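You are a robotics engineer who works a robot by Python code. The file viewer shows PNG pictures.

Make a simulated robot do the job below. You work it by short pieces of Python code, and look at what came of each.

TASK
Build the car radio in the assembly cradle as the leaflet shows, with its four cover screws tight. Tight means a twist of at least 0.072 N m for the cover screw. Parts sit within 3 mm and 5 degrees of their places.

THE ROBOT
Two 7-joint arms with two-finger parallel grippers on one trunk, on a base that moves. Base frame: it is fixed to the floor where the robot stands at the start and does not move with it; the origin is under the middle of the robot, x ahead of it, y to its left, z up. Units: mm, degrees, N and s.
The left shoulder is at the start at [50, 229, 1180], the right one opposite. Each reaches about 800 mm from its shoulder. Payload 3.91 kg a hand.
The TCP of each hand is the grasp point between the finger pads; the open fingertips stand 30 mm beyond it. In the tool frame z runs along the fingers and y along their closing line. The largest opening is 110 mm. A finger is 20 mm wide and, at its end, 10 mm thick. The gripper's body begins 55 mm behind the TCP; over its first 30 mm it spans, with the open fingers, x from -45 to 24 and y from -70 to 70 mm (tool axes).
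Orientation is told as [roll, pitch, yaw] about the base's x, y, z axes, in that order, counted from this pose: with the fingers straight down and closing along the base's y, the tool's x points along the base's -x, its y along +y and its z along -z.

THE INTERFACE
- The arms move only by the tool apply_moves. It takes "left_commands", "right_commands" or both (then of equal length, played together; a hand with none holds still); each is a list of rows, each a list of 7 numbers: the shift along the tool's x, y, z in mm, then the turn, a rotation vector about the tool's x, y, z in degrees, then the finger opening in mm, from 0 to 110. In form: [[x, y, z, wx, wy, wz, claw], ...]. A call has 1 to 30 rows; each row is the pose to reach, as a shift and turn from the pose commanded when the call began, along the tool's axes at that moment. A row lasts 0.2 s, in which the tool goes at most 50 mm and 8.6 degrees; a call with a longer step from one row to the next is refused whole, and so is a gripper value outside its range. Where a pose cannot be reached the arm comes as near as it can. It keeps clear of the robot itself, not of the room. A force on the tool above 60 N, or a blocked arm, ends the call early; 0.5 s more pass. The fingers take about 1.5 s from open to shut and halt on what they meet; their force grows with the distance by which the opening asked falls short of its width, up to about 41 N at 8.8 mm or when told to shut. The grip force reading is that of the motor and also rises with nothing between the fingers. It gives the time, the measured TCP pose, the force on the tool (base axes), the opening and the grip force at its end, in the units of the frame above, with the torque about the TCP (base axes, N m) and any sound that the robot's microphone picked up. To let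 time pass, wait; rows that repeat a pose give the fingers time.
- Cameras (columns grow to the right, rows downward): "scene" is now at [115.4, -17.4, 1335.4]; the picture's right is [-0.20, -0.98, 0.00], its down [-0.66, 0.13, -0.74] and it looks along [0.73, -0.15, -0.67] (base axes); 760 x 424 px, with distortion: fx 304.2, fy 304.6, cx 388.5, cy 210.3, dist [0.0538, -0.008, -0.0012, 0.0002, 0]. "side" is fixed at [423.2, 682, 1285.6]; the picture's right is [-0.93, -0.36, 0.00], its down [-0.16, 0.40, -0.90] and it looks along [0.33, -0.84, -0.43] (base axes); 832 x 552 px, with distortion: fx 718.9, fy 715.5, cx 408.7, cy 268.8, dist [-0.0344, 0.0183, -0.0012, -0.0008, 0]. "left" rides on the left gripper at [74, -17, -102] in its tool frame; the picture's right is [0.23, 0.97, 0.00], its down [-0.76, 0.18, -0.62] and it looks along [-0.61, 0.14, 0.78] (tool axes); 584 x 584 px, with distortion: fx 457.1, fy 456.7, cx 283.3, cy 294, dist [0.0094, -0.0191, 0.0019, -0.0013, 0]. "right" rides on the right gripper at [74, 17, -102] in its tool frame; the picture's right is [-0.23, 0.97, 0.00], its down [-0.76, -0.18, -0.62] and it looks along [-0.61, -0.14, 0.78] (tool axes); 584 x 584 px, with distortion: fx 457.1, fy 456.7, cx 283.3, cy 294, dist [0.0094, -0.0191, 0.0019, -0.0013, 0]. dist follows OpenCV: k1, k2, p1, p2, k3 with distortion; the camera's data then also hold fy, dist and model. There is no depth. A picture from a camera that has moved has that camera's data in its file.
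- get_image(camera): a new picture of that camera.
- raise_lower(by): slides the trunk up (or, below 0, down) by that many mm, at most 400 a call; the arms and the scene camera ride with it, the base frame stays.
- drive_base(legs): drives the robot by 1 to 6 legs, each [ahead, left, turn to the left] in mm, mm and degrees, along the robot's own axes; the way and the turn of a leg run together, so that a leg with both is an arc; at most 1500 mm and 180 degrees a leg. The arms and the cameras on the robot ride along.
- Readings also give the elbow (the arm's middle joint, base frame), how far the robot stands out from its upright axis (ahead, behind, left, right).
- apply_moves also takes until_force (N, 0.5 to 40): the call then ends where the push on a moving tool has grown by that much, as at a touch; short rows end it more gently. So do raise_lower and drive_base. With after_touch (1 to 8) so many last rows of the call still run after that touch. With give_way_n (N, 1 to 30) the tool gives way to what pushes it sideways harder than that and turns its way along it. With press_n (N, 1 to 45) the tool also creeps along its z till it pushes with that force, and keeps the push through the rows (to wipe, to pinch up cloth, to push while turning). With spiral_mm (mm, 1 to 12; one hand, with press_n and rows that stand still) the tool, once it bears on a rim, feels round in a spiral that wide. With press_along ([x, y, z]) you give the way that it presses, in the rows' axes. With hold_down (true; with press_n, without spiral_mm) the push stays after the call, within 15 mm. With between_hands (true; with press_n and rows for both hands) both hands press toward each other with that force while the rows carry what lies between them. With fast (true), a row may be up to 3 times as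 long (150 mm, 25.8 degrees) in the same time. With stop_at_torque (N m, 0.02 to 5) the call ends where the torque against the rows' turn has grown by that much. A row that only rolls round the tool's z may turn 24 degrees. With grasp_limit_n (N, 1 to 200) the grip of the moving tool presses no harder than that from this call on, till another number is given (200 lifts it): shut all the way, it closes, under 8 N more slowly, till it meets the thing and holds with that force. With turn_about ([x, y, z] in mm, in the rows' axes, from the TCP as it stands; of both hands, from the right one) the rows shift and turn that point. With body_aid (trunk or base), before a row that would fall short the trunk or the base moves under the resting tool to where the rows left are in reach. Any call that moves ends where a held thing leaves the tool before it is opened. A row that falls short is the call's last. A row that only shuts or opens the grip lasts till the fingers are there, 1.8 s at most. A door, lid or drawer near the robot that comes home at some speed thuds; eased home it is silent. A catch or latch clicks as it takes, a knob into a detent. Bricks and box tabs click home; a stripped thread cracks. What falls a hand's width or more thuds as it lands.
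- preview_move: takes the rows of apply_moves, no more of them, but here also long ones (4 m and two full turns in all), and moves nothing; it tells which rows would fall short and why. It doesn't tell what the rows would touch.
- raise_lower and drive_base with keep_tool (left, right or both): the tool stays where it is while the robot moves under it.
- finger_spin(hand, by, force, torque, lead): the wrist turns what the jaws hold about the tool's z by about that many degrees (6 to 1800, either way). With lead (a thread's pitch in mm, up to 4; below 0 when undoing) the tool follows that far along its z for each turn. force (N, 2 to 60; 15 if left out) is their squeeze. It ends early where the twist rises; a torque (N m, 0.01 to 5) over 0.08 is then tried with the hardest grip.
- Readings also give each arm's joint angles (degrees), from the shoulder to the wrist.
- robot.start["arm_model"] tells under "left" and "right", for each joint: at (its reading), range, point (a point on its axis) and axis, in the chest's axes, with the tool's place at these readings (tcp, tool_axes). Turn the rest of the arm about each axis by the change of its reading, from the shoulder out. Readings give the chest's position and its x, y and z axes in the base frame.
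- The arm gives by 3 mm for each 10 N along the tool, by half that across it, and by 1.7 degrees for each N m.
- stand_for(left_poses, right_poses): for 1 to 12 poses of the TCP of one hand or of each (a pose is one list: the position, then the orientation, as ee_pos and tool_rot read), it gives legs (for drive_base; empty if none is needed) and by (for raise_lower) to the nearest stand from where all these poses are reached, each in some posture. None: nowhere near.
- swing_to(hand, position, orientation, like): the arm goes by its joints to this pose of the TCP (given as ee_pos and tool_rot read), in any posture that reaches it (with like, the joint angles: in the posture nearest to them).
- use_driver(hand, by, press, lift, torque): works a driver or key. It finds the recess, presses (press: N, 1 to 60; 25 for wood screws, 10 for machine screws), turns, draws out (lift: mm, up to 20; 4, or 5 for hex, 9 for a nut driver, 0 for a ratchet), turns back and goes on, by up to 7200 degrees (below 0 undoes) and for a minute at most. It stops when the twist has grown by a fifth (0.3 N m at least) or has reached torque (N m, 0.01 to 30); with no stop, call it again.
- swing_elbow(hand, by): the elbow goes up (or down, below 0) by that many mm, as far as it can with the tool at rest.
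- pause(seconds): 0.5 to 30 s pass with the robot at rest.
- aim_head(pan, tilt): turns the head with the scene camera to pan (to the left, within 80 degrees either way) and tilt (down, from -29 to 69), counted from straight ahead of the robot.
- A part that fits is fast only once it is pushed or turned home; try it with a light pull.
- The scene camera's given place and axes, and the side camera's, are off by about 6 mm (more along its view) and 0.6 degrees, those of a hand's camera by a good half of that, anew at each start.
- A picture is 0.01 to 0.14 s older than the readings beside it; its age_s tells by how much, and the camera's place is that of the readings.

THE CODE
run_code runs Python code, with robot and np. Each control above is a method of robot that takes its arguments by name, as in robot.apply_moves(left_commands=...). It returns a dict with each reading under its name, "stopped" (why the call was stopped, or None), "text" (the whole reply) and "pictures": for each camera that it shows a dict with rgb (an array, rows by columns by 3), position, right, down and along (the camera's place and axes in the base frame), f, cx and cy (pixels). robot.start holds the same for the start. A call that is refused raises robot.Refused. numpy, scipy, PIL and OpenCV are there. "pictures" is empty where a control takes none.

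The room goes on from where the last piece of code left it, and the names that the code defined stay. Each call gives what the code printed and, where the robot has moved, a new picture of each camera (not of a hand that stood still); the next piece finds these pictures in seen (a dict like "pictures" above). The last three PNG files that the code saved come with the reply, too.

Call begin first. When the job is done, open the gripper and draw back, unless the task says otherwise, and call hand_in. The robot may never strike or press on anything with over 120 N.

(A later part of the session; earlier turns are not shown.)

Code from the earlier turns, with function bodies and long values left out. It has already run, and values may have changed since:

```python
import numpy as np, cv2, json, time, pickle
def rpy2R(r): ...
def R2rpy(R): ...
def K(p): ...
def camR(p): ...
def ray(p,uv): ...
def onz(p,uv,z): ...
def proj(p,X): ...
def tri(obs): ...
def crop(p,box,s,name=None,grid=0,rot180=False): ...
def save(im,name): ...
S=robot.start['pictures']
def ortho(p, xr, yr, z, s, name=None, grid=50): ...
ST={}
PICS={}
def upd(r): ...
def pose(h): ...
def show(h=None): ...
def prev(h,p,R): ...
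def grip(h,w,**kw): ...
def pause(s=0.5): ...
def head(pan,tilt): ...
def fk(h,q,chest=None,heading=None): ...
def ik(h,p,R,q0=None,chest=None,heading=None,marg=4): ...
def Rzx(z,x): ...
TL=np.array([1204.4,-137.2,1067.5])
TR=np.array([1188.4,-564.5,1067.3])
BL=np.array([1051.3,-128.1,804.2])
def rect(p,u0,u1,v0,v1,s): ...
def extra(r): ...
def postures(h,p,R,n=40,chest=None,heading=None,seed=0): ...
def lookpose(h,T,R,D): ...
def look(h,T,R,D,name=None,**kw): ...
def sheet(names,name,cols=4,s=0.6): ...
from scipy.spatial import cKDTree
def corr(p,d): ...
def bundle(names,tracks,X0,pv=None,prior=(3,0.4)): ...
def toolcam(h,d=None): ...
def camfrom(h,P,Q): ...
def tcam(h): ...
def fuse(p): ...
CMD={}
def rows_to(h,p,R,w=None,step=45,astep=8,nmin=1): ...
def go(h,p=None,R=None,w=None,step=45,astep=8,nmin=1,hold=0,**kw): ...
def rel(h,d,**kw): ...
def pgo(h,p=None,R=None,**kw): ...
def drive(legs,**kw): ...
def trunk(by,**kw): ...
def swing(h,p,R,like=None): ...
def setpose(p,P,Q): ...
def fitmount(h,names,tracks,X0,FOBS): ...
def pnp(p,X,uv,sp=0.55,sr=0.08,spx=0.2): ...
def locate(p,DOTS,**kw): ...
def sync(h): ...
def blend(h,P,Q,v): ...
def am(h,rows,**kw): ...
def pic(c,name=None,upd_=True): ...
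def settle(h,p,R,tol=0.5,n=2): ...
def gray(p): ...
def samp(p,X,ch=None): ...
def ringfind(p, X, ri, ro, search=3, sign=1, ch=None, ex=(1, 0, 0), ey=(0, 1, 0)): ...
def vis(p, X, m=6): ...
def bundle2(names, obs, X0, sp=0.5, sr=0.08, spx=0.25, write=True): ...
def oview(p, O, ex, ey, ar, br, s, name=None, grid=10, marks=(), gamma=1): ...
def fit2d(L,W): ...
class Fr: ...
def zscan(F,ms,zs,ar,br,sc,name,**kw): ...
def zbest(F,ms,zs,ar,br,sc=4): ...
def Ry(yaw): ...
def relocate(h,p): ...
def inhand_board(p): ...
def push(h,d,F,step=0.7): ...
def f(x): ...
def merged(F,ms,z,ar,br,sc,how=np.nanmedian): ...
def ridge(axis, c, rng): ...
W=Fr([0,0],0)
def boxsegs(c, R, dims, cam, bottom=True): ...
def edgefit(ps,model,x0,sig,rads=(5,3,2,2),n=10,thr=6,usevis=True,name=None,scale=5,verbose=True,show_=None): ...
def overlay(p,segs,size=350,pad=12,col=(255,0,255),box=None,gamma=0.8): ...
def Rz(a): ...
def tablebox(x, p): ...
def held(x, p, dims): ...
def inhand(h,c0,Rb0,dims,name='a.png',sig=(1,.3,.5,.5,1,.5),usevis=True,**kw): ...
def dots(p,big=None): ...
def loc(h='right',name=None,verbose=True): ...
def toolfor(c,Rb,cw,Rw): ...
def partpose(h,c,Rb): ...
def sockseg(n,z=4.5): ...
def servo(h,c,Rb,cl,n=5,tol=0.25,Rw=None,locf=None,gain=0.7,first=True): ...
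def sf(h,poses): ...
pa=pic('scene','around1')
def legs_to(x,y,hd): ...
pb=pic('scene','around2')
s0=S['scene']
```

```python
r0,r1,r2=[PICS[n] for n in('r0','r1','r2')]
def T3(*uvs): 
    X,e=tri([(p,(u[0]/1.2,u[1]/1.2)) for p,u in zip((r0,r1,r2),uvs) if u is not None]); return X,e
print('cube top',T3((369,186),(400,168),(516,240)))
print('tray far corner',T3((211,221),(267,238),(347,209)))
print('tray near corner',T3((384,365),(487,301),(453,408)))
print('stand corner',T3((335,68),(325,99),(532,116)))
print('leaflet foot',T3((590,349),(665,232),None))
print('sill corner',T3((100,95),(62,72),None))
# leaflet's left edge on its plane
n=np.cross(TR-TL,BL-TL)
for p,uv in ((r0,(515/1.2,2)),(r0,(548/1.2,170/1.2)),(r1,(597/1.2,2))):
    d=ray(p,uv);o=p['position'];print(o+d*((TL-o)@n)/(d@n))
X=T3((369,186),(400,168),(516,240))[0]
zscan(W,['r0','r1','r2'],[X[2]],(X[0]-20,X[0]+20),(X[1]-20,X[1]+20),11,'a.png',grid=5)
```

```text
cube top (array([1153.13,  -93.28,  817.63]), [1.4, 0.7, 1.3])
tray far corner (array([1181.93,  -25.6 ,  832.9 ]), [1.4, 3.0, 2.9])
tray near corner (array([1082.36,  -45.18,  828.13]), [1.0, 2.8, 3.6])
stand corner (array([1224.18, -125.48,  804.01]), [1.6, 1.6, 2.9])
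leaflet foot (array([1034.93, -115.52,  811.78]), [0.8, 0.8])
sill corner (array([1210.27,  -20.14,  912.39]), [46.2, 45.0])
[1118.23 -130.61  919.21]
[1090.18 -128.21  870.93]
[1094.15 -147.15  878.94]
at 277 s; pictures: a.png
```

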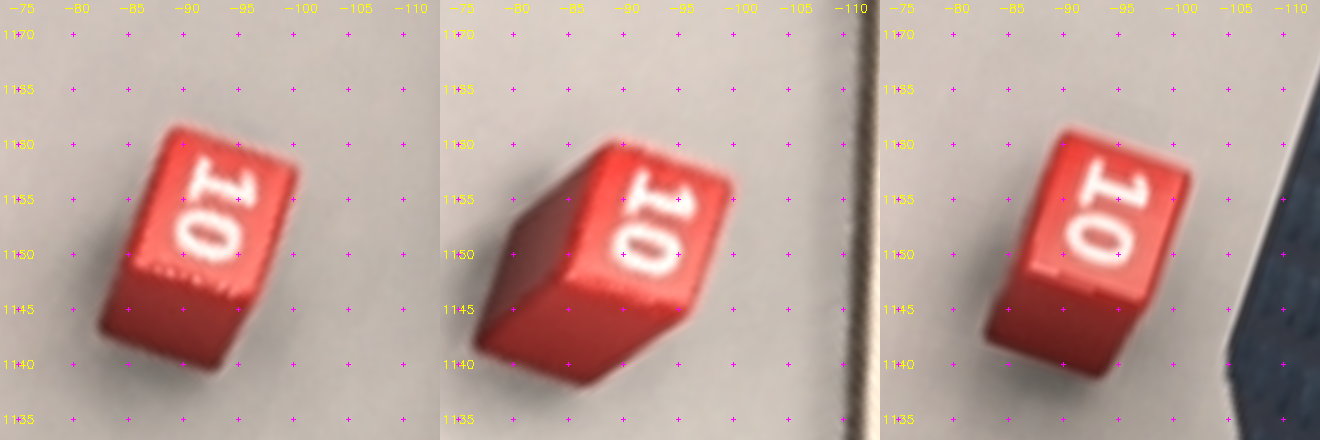

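```python
fx=edgefit([r0,r1,r2],tablebox,[1153.5,-93.3,-108,12.5,14,800,816],[3,3,5,1,1,.5,2],name='a.png')
def plane(p,a,b): n=np.cross(ray(p,np.array(a)/1.2),ray(p,np.array(b)/1.2)); return n/np.linalg.norm(n),p['position']
n1,o1=plane(r0,(515,2),(588,345)); n2,o2=plane(r1,(590,2),(660,228))
E=[np.linalg.solve([n1,n2,[0,0,1]],[n1@o1,n2@o2,z]) for z in(803,900,1000)];print(E)
def boxpts(xr,yr,zr,s=6): 
    g=[np.linspace(a,b,max(2,int((b-a)/s)+1)) for a,b in(xr,yr,zr)]; return np.stack(np.meshgrid(*g),-1).reshape(-1,3)
def handpts(h,w):
    sg=1 if h=='right' else -1
    P={'body':boxpts((-24,24),(-70,70),(-85,-55)),'box':boxpts((-45,-24),(-32,32),(-115,-58)),'teal':boxpts((-32,32),(-66,66),(-120,-80)),
       'cam':boxpts((56,98),(sg*17-20,sg*17+20),(-135,-92)),'wrist':boxpts((-45,45),(-45,45),(-235,-120),10),
       'fing':np.vstack([boxpts((-10,10),(s*w/2,s*(w/2+10))[::s],(5,30),4) for s in(-1,1)]+[boxpts((-11,11),(s*w/2,s*(w/2+19))[::s],(-55,5),4) for s in(-1,1)])}
    return P
ed=(E[2]-E[0])/197; lw=(TR-TL)/np.linalg.norm(TR-TL)
LEAF=np.array([E[0]+ed*a+lw*b for a in np.arange(0,266,3) for b in np.arange(0,200,3)]); tl=cKDTree(LEAF)
tray=np.array([[1184,-23],[1080,-44],[1052,98],[1156,119]],float)
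TRAY=np.array([[*(tray[i]+(tray[(i+1)%4]-tray[i])*t),z] for i in range(4) for t in np.linspace(0,1,50) for z in(805,815,825,832)]); tt=cKDTree(TRAY)
def grasp_fuse(az,th):
    Q=rpy2R([0,th,180+az]); low=np.array([-10,0,30.]); zlow=803.0
    # the fuse's middle lies 6 mm inside the pad's lower corner
    cl=np.array([fx[0],fx[1],809.5]); P=cl-Q@np.array([-2,0,25.]); 
    return P,Q
for az in(-30,-40,-50,-60):
    for th in(25,32,40,48):
        P,Q=grasp_fuse(az,th); H={k:P+v@Q.T for k,v in handpts('right',30).items()}
        dl={k:tl.query(v)[0].min() for k,v in H.items()}; dt={k:tt.query(v)[0].min() for k,v in H.items()}
        wr=P-190*Q[:,2]
        print(az,th,'leaf',min(dl,key=dl.get),round(min(dl.values())),'tray',min(dt,key=dt.get),round(min(dt.values())),'low',H['fing'][:,2].min().round(1),'wrist',wr.round(),np.linalg.norm(wr-[455,-58,1078]).round())
```

```text
fit [1153.87  -93.58 -108.82   12.23   12.9   800.92  816.41] n 269 med px 0.53
[array([1031.45, -115.53,  803.  ]), array([1087.2 , -117.79,  900.  ]), array([1144.67, -120.11, 1000.  ])]
-30 25 leaf teal 1 tray fing 23 low 801.6 wrist [1077.  -49. 1005.] 626.0
-30 32 leaf body 1 tray fing 20 low 801.0 wrist [1057.  -37.  993.] 608.0
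-30 40 leaf body 1 tray box 14 low 800.5 wrist [1036.  -25.  975.] 590.0
-30 48 leaf body 1 tray box 2 low 800.2 wrist [1017.  -14.  955.] 577.0
-40 25 leaf body 0 tray fing 25 low 801.6 wrist [1086.  -36. 1005.] 635.0
-40 32 leaf body 1 tray fing 20 low 801.0 wrist [1068.  -21.  993.] 620.0
-40 40 leaf body 2 tray box 13 low 800.5 wrist [1049.   -6.  975.] 605.0
-40 48 leaf body 1 tray box 2 low 800.2 wrist [1032.    8.  955.] 594.0
-50 25 leaf cam 1 tray fing 27 low 801.6 wrist [1097.  -25. 1005.] 647.0
-50 32 leaf body 0 tray fing 22 low 801.0 wrist [1082.   -8.  993.] 634.0
-50 40 leaf cam 3 tray box 13 low 800.5 wrist [1066.   11.  975.] 623.0
-50 48 leaf body 11 tray box 3 low 800.2 wrist [1052.   28.  955.] 616.0
-60 25 leaf cam 1 tray fing 30 low 801.6 wrist [1109.  -16. 1005.] 660.0
-60 32 leaf cam 2 tray fing 25 low 801.0 wrist [1098.    4.  993.] 651.0
-60 40 leaf cam 6 tray box 14 low 800.5 wrist [1086.   25.  975.] 644.0
-60 48 leaf body 26 tray box 4 low 800.2 wrist [1075.   44.  955.] 640.0
at 277 s; pictures: a.png
```

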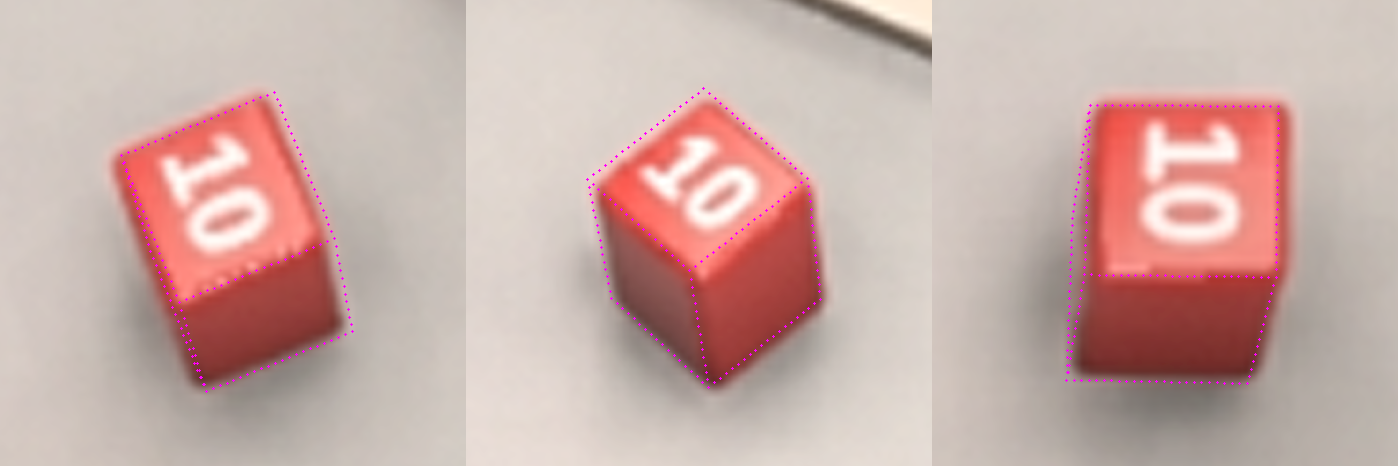

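```python
pgo('left',[100,420,1000],[0,0,200]); pgo('left',[300,420,1000],[0,0,285]); show('left')
pgo('left',[380,420,1000],[0,-10,275],hold=2); show('left'); p=pic('left','gap')
crop(p,(0,0,584,420),2.2,'a.png',grid=50);
```

```text
left pos [301.9, 419.2, 999.0] rot [-0.3, -0.2, -74.8] F [0.7, -0.4, -0.5] T [0.02, -0.02, 0.02] w 109.9 gf 0.0 q [118.6, 10.9, -110.9, 78.6, -59.2, 82.7, 87.5]
left pos [379.2, 422.4, 999.0] rot [0.2, -10.0, -85.1] F [0.3, -0.4, 0.1] T [-0.04, 0.01, -0.01] w 109.9 gf 0.1 q [110.4, -5.0, -105.9, 50.8, -53.8, 93.3, 69.9]
at 284 s; pictures: scene, left, side, a.png
```

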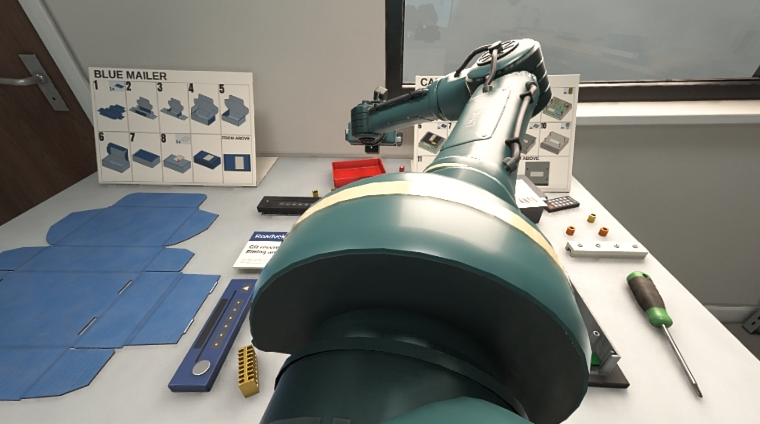

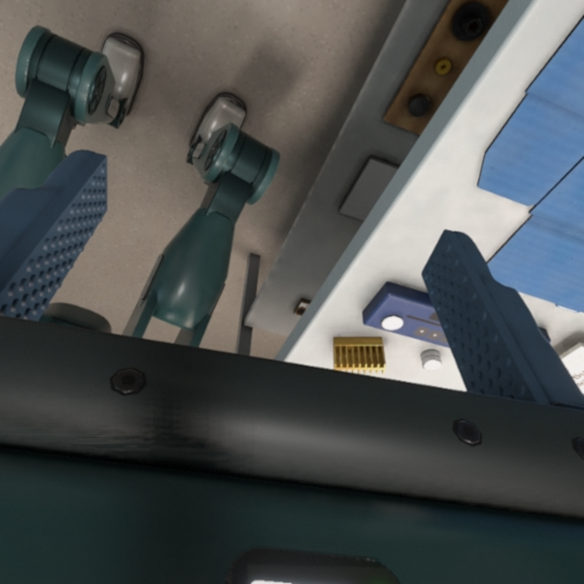

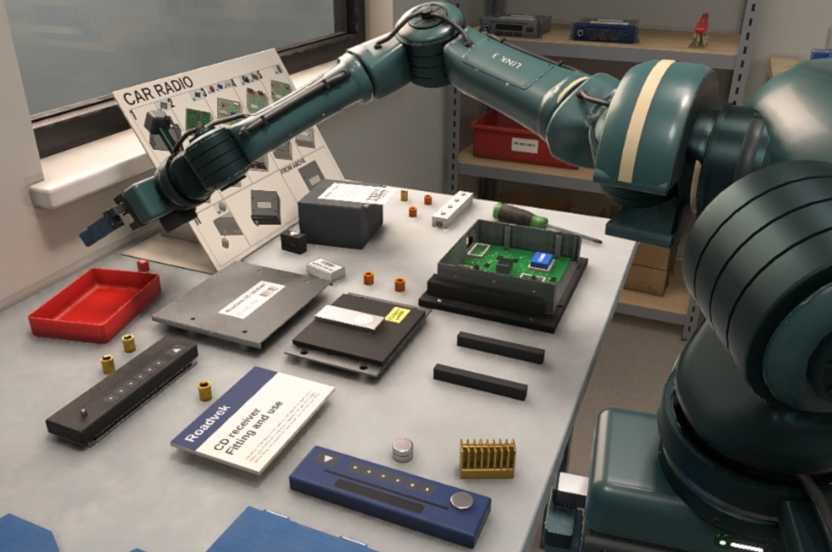

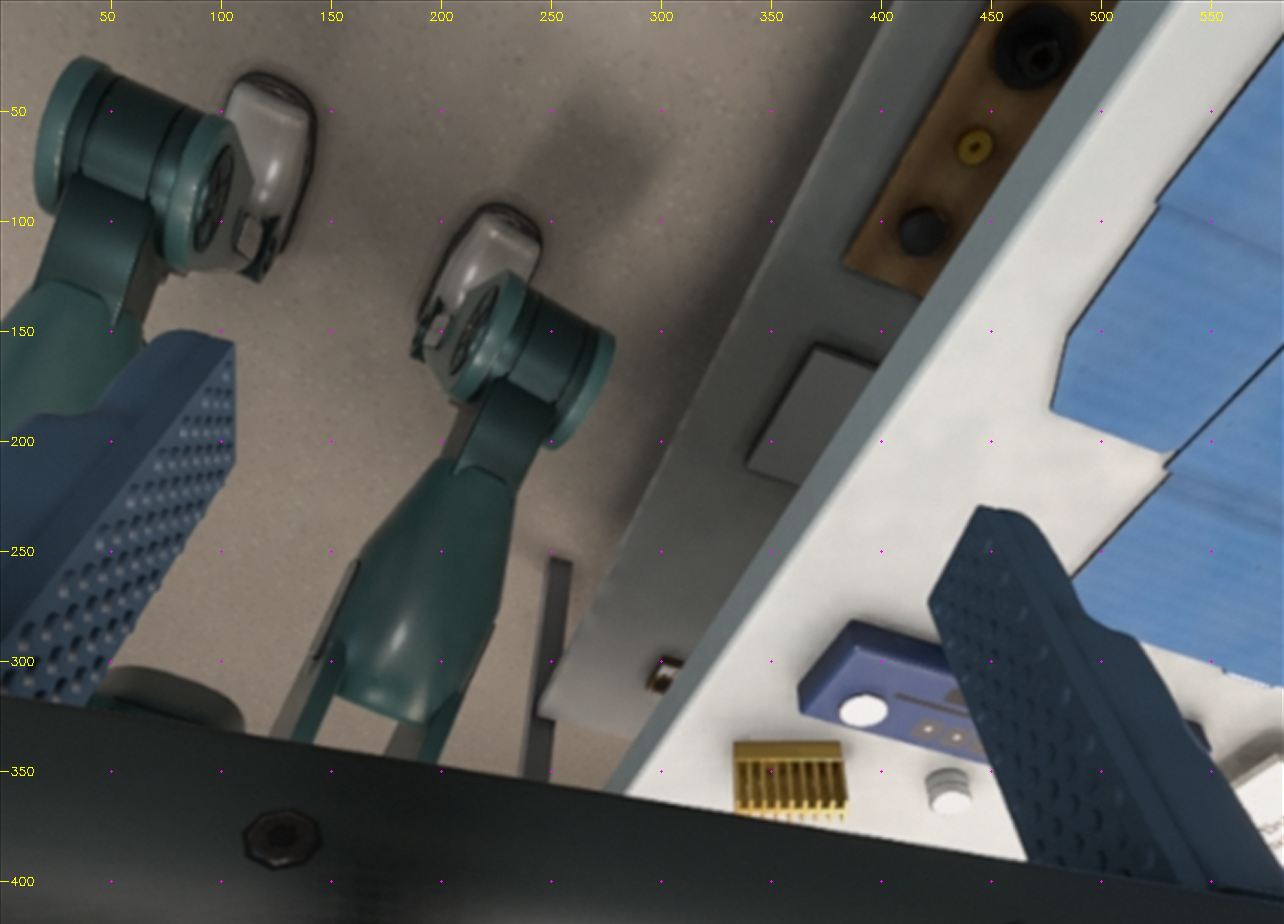

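```python
for n,uv,zs in [('knee',(279,155),(400,480,550)),('thigh',(226,275),(600,680,750)),('hip',(198,345),(650,720,800)),('foot',(246,110),(30,)),('edge',(400,185),(800,)),('edge2',(285,358),(800,)),('shelf',(330,145),(200,250))]:
    print(n,[onz(p,uv,z).round() for z in zs])
sd=S['side']
for uv in [(700,345),(618,530),(600,225)]:
    d=ray(sd,uv);o=sd['position'];print(uv,[(o+d*(y-o[1])/d[1]).round() for y in (50,-30,-110)])
```

```text
knee [array([450.,  99., 400.]), array([439., 147., 480.]), array([429., 189., 550.])]
thigh [array([407.,  -8., 600.]), array([398.,  77., 680.]), array([390., 152., 750.])]
hip [array([ 394., -137.,  650.]), array([387., -33., 720.]), array([380.,  85., 800.])]
foot [array([391., -33.,  30.])]
edge [array([486., 344., 800.])]
edge2 [array([477.,  95., 800.])]
shelf [array([575.,  37., 200.]), array([562.,  64., 250.])]
(700, 345) [array([376.,  50., 930.]), array([370., -30., 885.]), array([ 364., -110.,  840.])]
(618, 530) [array([419.,  50., 679.]), array([419., -30., 602.]), array([ 419., -110.,  525.])]
(600, 225) [array([ 481.,   50., 1037.]), array([ 488.,  -30., 1005.]), array([ 496., -110.,  974.])]
at 284 s; pictures: none, as the robot has not moved
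```

```python
pgo('left',[300,420,1000],[0,0,285]);pgo('left',[100,420,1010],[0,0,200]);pgo('left',[20,380,1020],[0,0,130])
pgo('right',[960,-20,980],[0,45,140])
drive(legs_to(266,-12,84)[::-1][:1]); drive(legs_to(266,-12,84)[:1]); trunk(-25); show()
def grasp_fuse(az,th,zc=811.5):
    Q=rpy2R([0,th,180+az]); P=np.array([fx[0],fx[1],zc])-Q@np.array([-3,0,24.]); return P,Q
for az in(-55,-60,-64):
    for th in(42,45,48):
        P,Q=grasp_fuse(az,th); H={k:P+v@Q.T for k,v in handpts('right',32).items()}
        dl={k:round(tl.query(v)[0].min()) for k,v in H.items()}; dt={k:tt.query(v)[0].min() for k,v in H.items()}
        q,e=ik('right',P,Q)
        print(az,th,dl,'tray',min(dt,key=dt.get),round(min(dt.values())),'low',H['fing'][:,2].min().round(1),q.round(),round(e))
```

```text
>> stops so far: 1 | stopped in leg 1: the robot was blocked (base on something outside, right, 0.30 m up); the commanded pose is now the measured one
  >> stops so far: 1
left pos [9.1, 395.6, 994.2] rot [0.1, -0.1, 136.1] F [-1.3, -0.9, -0.8] T [0.01, 0.05, 0.01] w 109.9 gf 0.1 q [118.7, 63.9, -99.4, 113.3, -71.8, 100.3, -78.0]
right pos [984.4, 91.9, 954.0] rot [-0.2, 44.8, 145.6] F [-0.2, -0.2, 0.2] T [0.0, 0.0, -0.02] w 109.7 gf 0.0 q [53.1, 114.7, -62.2, 100.3, 60.4, -95.1, -72.0]
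base [253.4, -25.3, 84.1] chest [252.7, -21.6, 1054.4] out [452.0, 295.0, 564.0, 771.0] clock 297.1
-55 42 {'body': 11, 'box': 66, 'teal': 28, 'cam': 7, 'wrist': 57, 'fing': 44} tray box 12 low 802.4 [ 47.  96. -92.  35.  86. -62. -90.] 0
-55 45 {'body': 14, 'box': 68, 'teal': 32, 'cam': 14, 'wrist': 63, 'fing': 46} tray box 8 low 802.3 [ 45.  97. -91.  38.  82. -62. -86.] 0
-55 48 {'body': 18, 'box': 70, 'teal': 36, 'cam': 22, 'wrist': 69, 'fing': 47} tray box 4 low 802.3 [ 43.  97. -90.  40.  78. -62. -82.] 0
-60 42 {'body': 18, 'box': 73, 'teal': 34, 'cam': 10, 'wrist': 62, 'fing': 48} tray box 13 low 802.4 [ 38.  91. -83.  26.  88. -66. -92.] 0
-60 45 {'body': 21, 'box': 75, 'teal': 38, 'cam': 18, 'wrist': 68, 'fing': 49} tray box 9 low 802.3 [ 38.  92. -83.  29.  84. -66. -88.] 0
-60 48 {'body': 24, 'box': 77, 'teal': 42, 'cam': 25, 'wrist': 74, 'fing': 51} tray box 5 low 802.3 [ 37.  92. -83.  31.  80. -66. -84.] 0
-64 42 {'body': 23, 'box': 78, 'teal': 38, 'cam': 13, 'wrist': 65, 'fing': 51} tray box 16 low 802.4 [ 42.  82. -73.   8.  77. -69. -98.] 1
-64 45 {'body': 27, 'box': 80, 'teal': 43, 'cam': 20, 'wrist': 71, 'fing': 52} tray box 12 low 802.3 [ 34.  84. -65.  14.  73. -70. -93.] 0
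-64 48 {'body': 30, 'box': 82, 'teal': 47, 'cam': 28, 'wrist': 77, 'fing': 54} tray box 10 low 802.3 [ 34.  85. -69.  18.  73. -70. -88.] 0
at 297 s; pictures: scene, right, left, side
```

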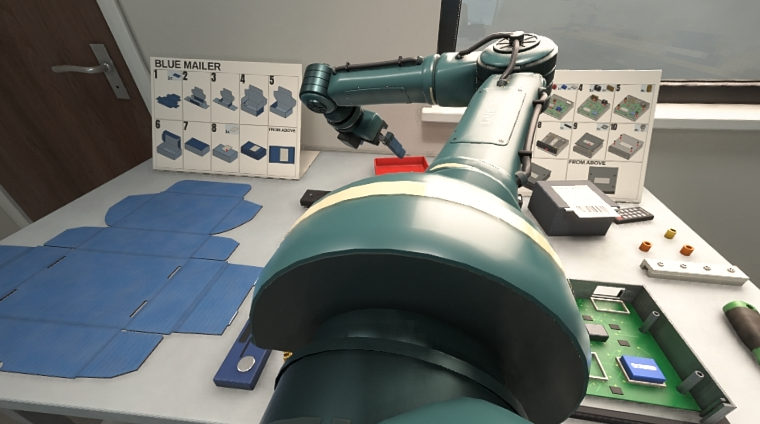

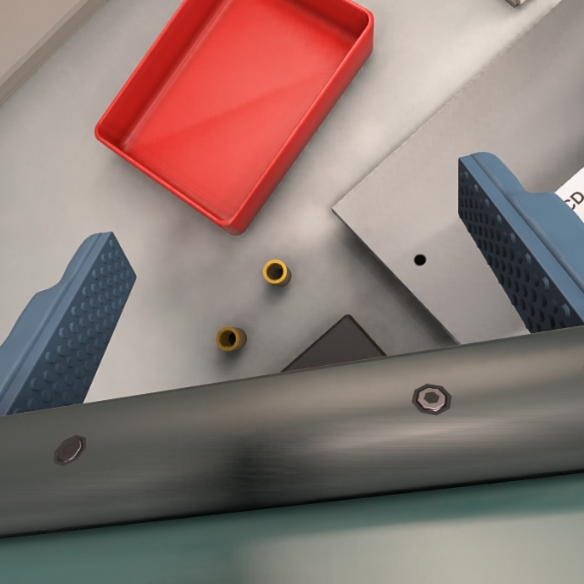

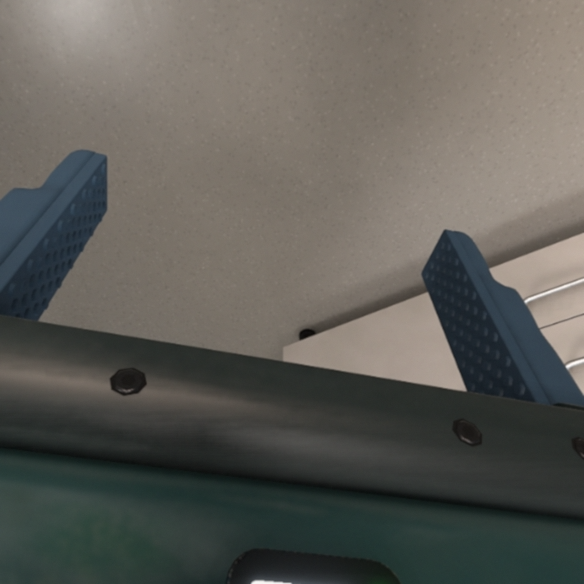

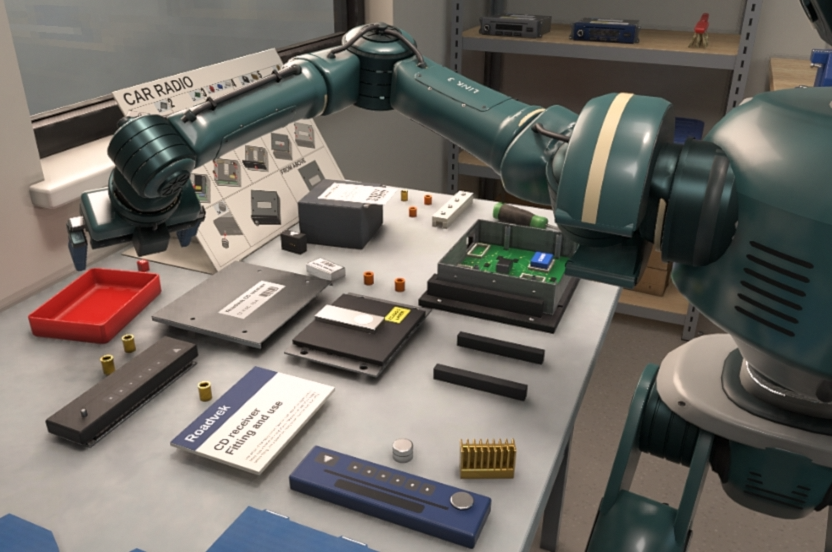

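```python
Pg,Qg=grasp_fuse(-60,45); grip('right',34)
pgo('right',Pg-Qg[:,2]*75+[0,0,25],Qg,step=25,hold=2);show('right');pic('right','r3')
pgo('right',Pg-Qg[:,2]*35+[0,0,3],Qg,step=10,hold=3,until_force=5);show('right');pic('right','r4');print(ST['right_elbow'])
fx2=edgefit([PICS['r3'],PICS['r4']],tablebox,fx,[3,3,3,.3,.3,.5,.5],name='a.png')
```

```text
>> stops so far: 1
  >> stops so far: 1
right pos [1119.0, -35.2, 911.0] rot [-0.4, 45.1, 119.9] F [-0.1, 0.2, 0.7] T [0.02, -0.01, -0.01] w 34.7 gf 0.1 q [50.9, 102.1, -70.5, 49.7, 62.9, -84.3, -82.3]
  >> stops so far: 1
right pos [1136.6, -58.3, 856.4] rot [0.1, 44.9, 120.3] F [-0.5, 1.0, 0.6] T [-0.01, 0.01, 0.0] w 34.7 gf 0.1 q [49.1, 96.7, -81.5, 39.1, 71.7, -73.6, -83.7]
[792.2, -41.4, 1065.5]
fit [1154.3   -93.07 -109.53   12.56   13.11  799.8   816.4 ] n 178 med px 0.47
at 306 s; pictures: scene, right, side, a.png
```

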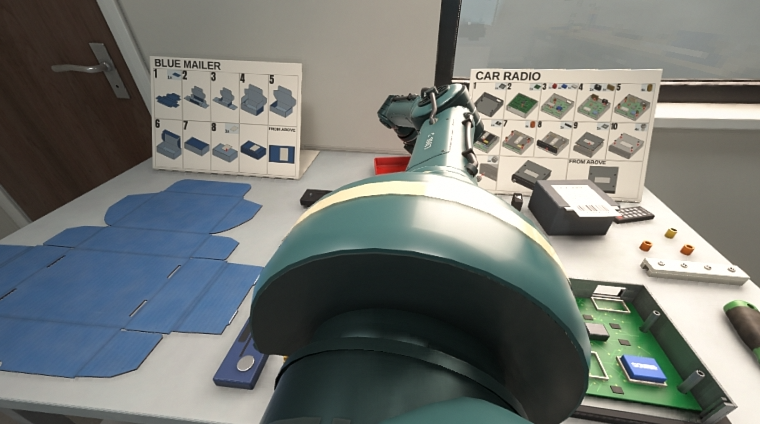

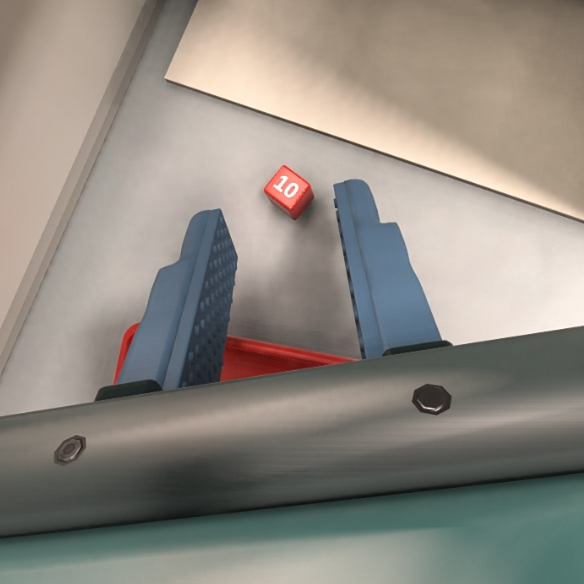

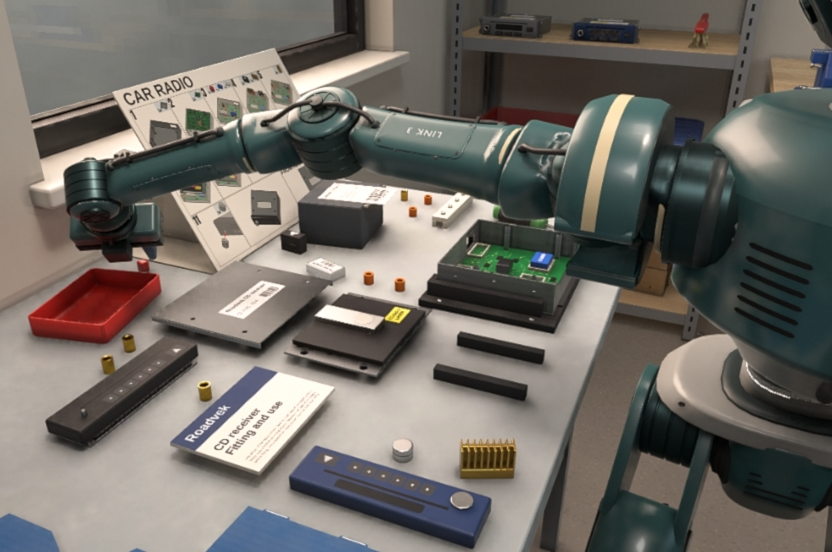

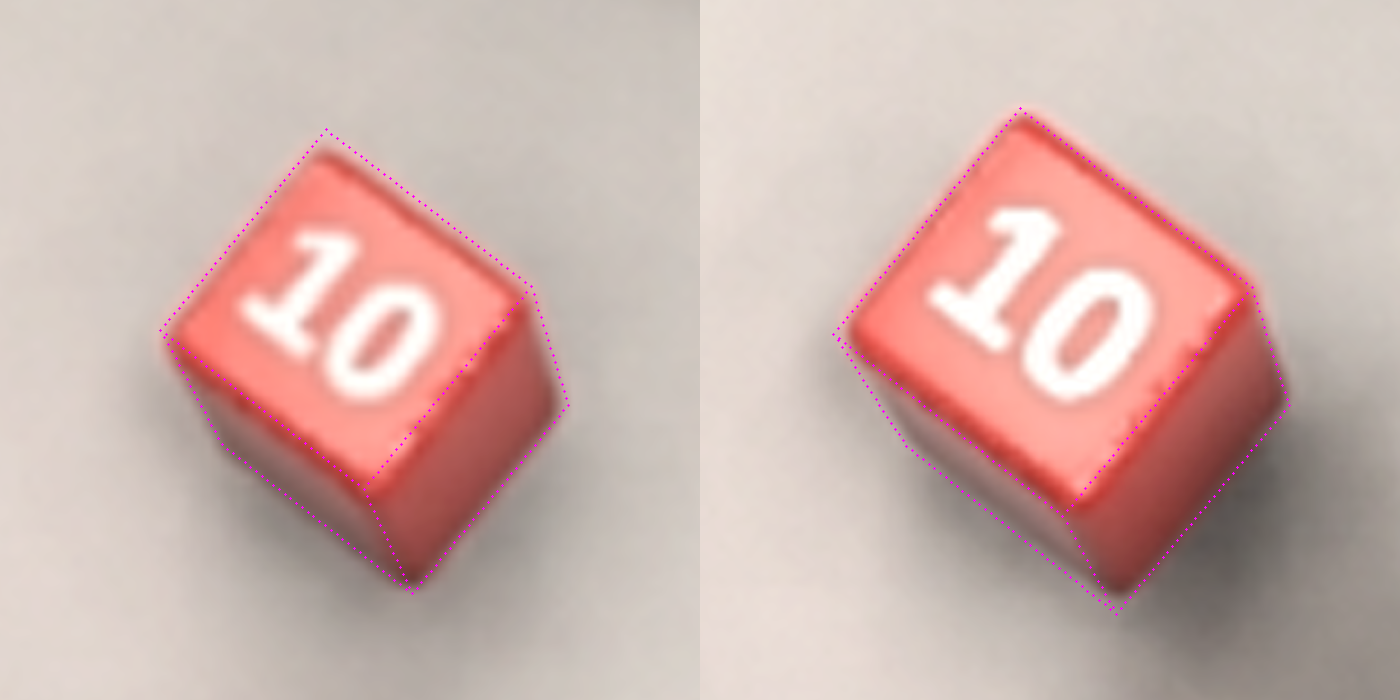

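```python
def extra(r):
    keys=('clock','left_','right_','trunk travel','robot x','stands out','chest ','head pan','right joints allow','left joints allow','stops so far')
    L=[l for l in r['text'].split('\n') if not l.startswith(keys)]
    if L: print('  >>',' | '.join(L).replace('the force on the tool changed by as much as was asked; the commanded pose now lies on the row\'s line, as far along as the tool got','force stop'))
fx=fx2; Pg,Qg=grasp_fuse(-60,45,812.3)
r=go('right',Pg,Qg,step=3,until_force=2.5); pic('right','r5'); show('right'); print(CMD['right'][0]-Pg)
if not r['stopped']:
    grip('right',0,grasp_limit_n=10); pause(.5); show('right'); pic('right','r6'); FQ=CMD['right']
    rel('right',[0,0,6],step=2)
    rel('right',-Qg[:,2]*50+[0,0,15],step=8,hold=1); show('right')
    save(np.hstack([crop(PICS[n],(200,150,380,330),3.5) for n in('r5','r6')]),'a.png')
```

```text
right pos [1147.8, -80.8, 829.2] rot [0.2, 44.9, 119.8] F [0.1, 0.9, -0.1] T [-0.02, 0.02, -0.02] w 34.7 gf 0.1 q [45.7, 91.2, -89.1, 27.7, 82.3, -66.6, -88.1]
[ 0.21 -0.37 -1.59]
right pos [1146.8, -81.4, 830.1] rot [0.2, 44.9, 119.8] F [-0.4, 0.7, 0.3] T [-0.02, 0.02, 0.03] w 18.3 gf 6.3 q [45.8, 91.3, -88.9, 27.7, 82.2, -66.7, -88.1]
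right pos [1127.9, -49.1, 889.0] rot [0.2, 45.0, 119.9] F [0.2, 0.1, 0.2] T [-0.04, 0.0, 0.03] w 18.3 gf 6.0 q [49.6, 99.6, -74.4, 44.0, 66.4, -79.8, -83.5]
at 314 s; pictures: scene, right, side, a.png
```

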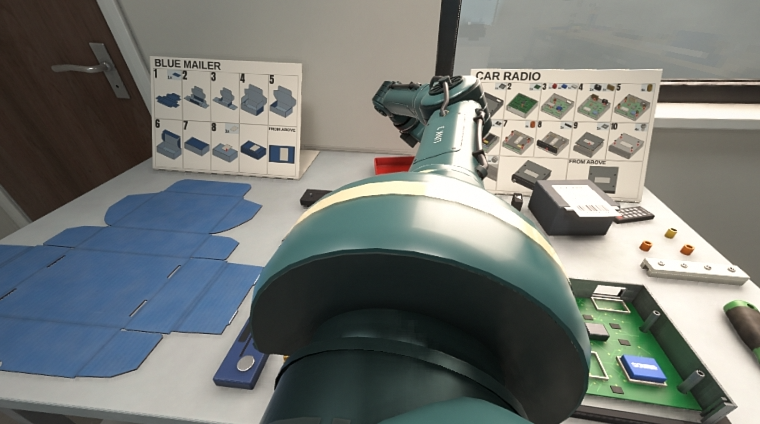

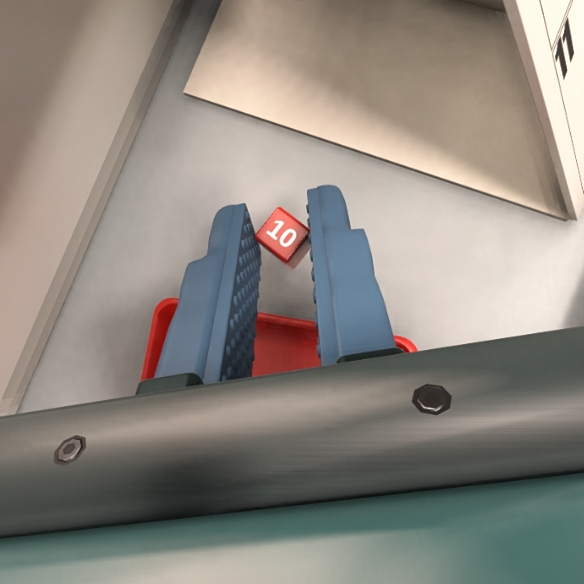

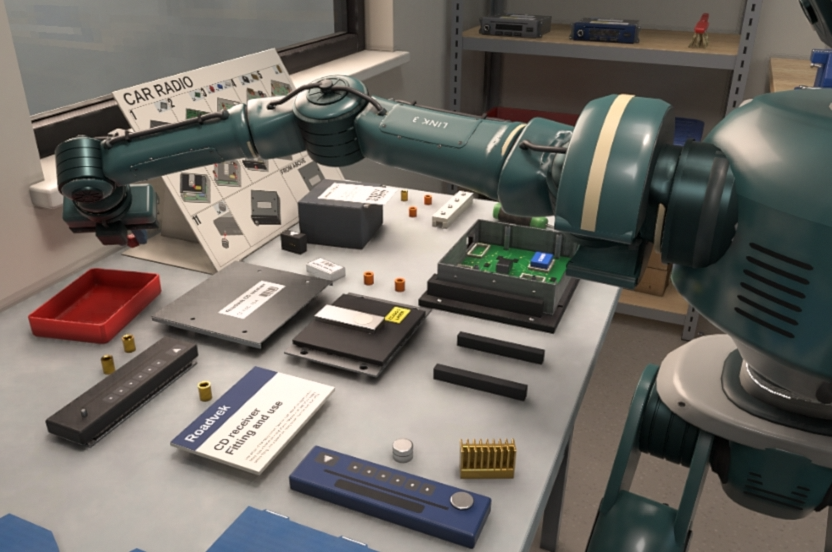

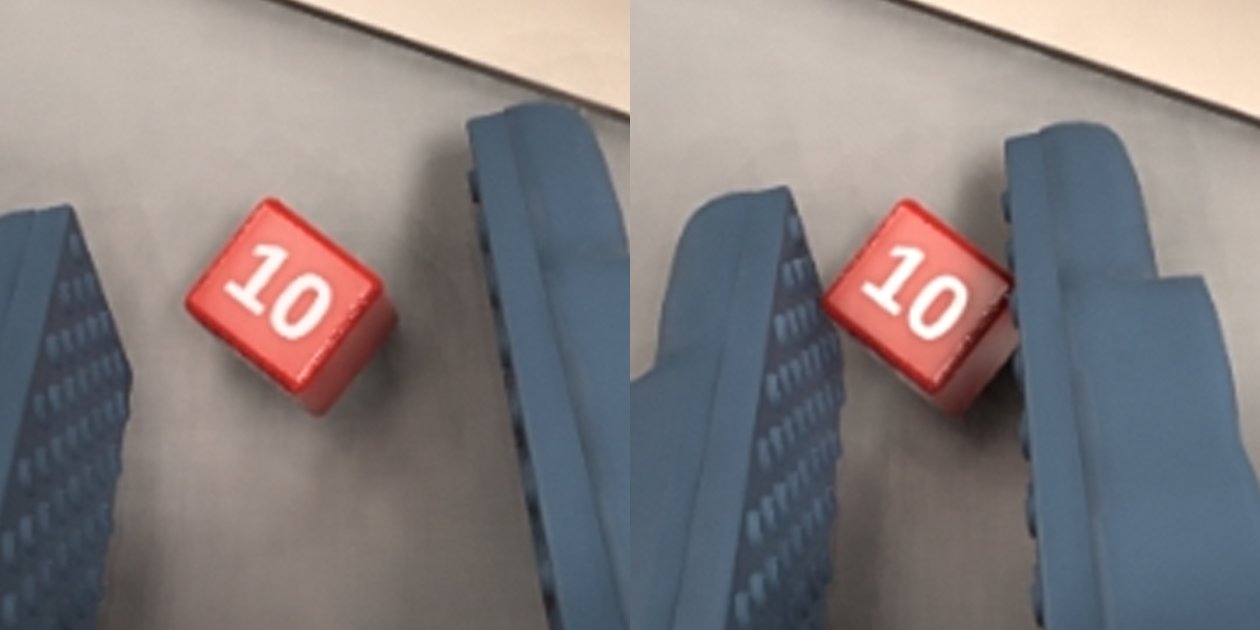

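```python
pgo('right',[1080,10,930],None,step=15); pgo('right',[920,120,950],[0,45,160],step=25)
trunk(130); 
drive(legs_to(185,-110,84)[:1]); drive([[0,0,25-ST['robot x, y, heading'][2]]]); head(-25,38); show()
```

```text
left pos [431.6, 309.2, 1124.0] rot [0.2, 0.1, 74.9] F [0.1, 0.0, -1.0] T [-0.01, -0.01, 0.0] w 109.9 gf 0.1 q [119.1, 63.8, -99.3, 113.1, -71.5, 100.6, -78.1]
right pos [628.6, -621.3, 1080.6] rot [0.3, 45.3, 99.1] F [0.4, -0.3, 0.0] T [-0.03, -0.03, -0.02] w 18.3 gf 5.6 q [55.7, 118.2, -62.6, 117.9, 59.1, -94.3, -71.3]
base [184.0, -107.4, 23.3] chest [183.7, -106.5, 1181.0] out [452.0, 295.0, 564.0, 680.0] clock 325.8
at 326 s; pictures: scene, right, left, side
```

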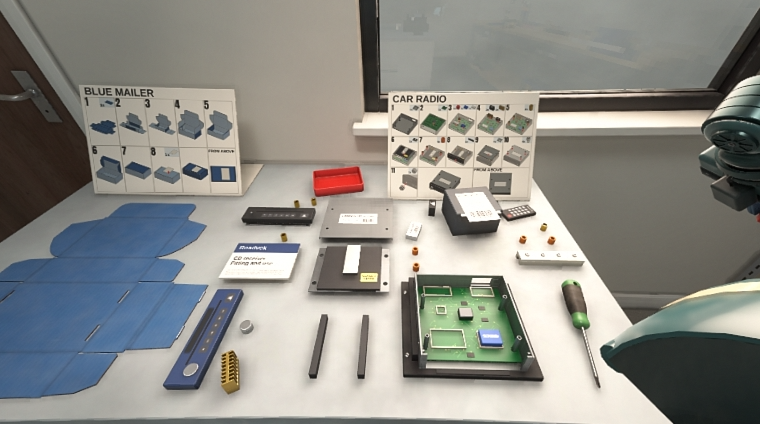

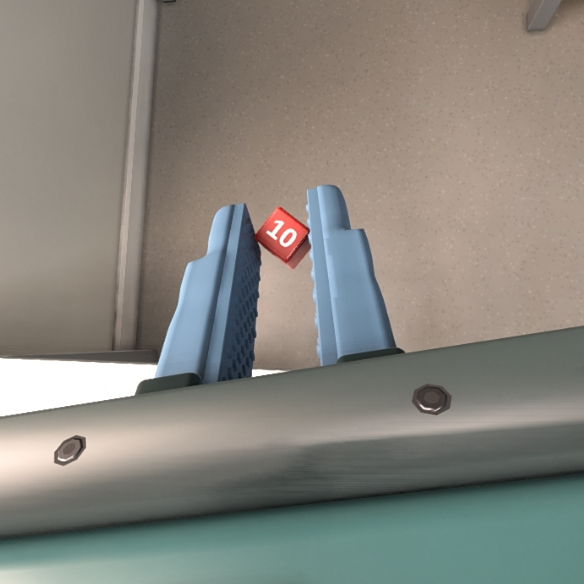

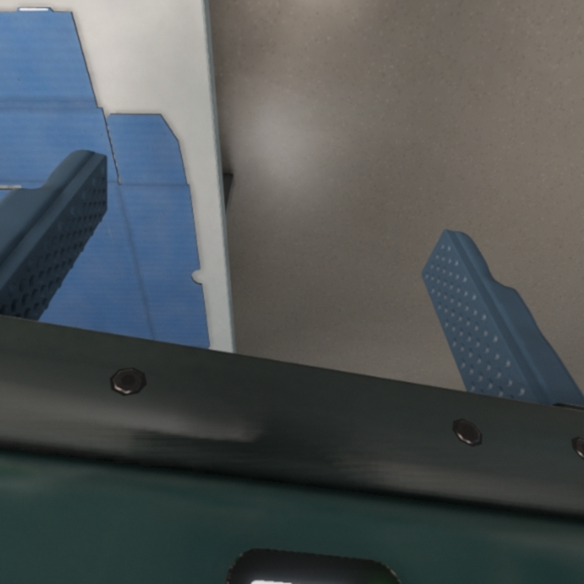

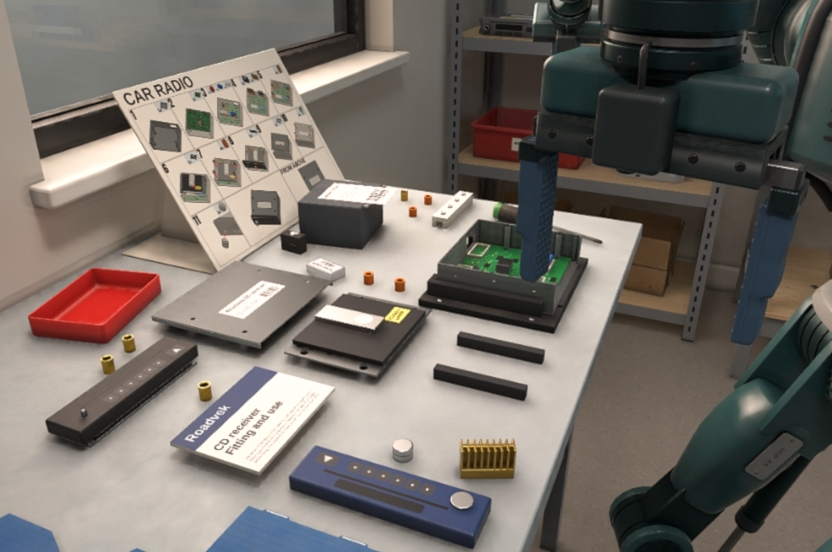

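```python
Qs=rpy2R([0,45,105]); cf=FQ[1].T@(np.array([fx[0],fx[1],808.2])-FQ[0]); print(cf)
Ps=np.array([795,-335,808.2])-Qs@cf
pgo('right',Ps+[0,0,120],Qs,step=30); show('right'); print(ST['right_elbow'])
pgo('right',Ps+[0,0,25],Qs,step=15,hold=1); pic('right'); go('right',Ps+[0,0,7],Qs,step=6,hold=1); pic('right')
r=push('right',[0,0,-11],1.5,step=0.7); p=pic('right'); print(p['tcp']-Ps)
```

```text
[-4.72 -0.47 25.8 ]
right pos [792.4, -323.9, 948.2] rot [0.1, 44.8, 105.2] F [0.2, -0.6, 0.5] T [-0.03, 0.01, -0.01] w 18.3 gf 6.0 q [71.4, 52.9, -81.3, 89.3, 45.3, -114.3, -51.5]
[585.5, -440.5, 1120.7]
  >> stopped in row 13 (right hand): force stop
   push -> [791.8, -318.8, 830.2] [0.2, 0.1, 0.6] [0.01, 0.0, -0.02] w 18.3
[-0.06  1.69  0.57]
at 335 s; pictures: scene, right, side
```

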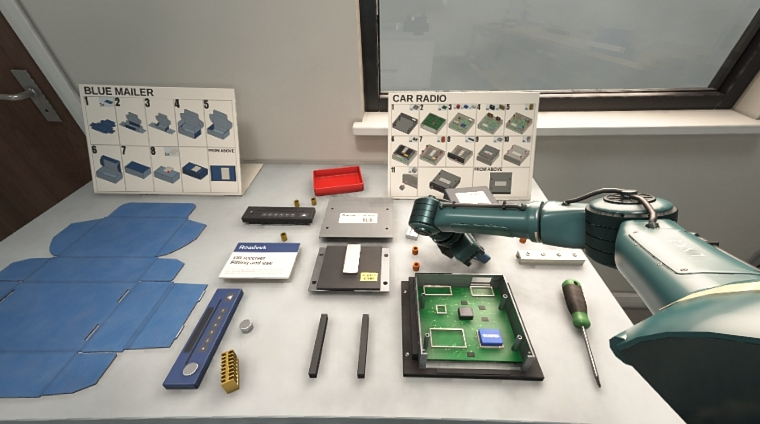

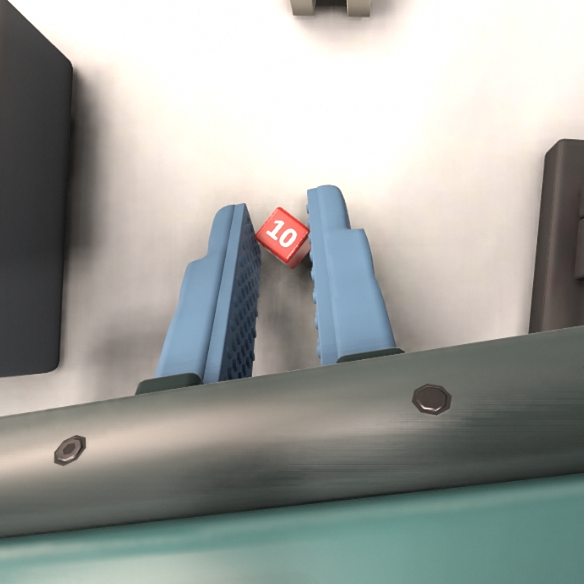

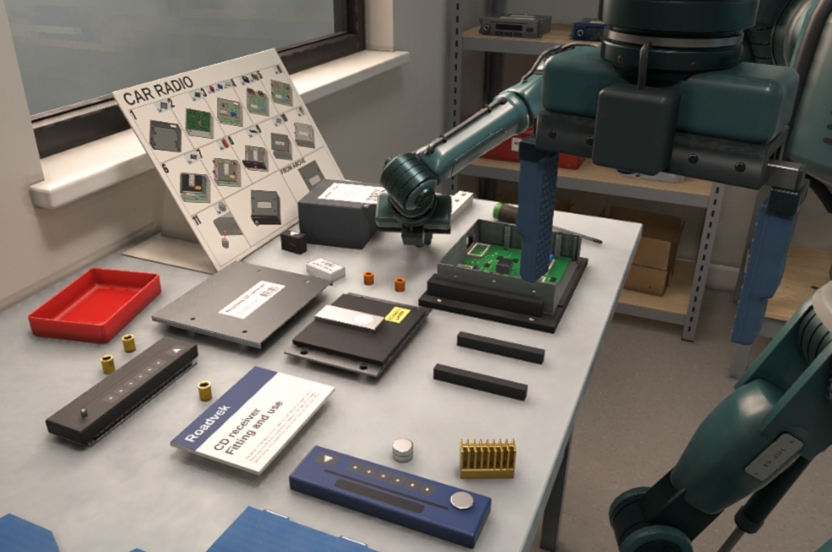

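```python
grip('right',32); rel('right',-Qs[:,2]*15+[0,0,15],step=5); rel('right',[0,0,50],step=15)
pgo('right',[795,-335,900],[0,0,55.5],hold=2); pic('right','m0')
pgo('right',[795,-335,885],[0,0,-34.5],hold=2); pic('right','m1')
pgo('right',[795,-335,860],[0,0,-34.5],hold=2); pic('right','m2')
fx=edgefit([PICS[m] for m in('m0','m1','m2')],tablebox,[795,-333.5,-124.5,12.8,13.6,800,816],[3,3,5,.5,.5,.3,.5],name='a.png',rads=(8,5,3,2,2))
```

```text
fit [ 793.87 -335.11 -125.39   12.5    13.06  801.52  817.26] n 267 med px 0.72
at 344 s; pictures: scene, right, side, a.png
```

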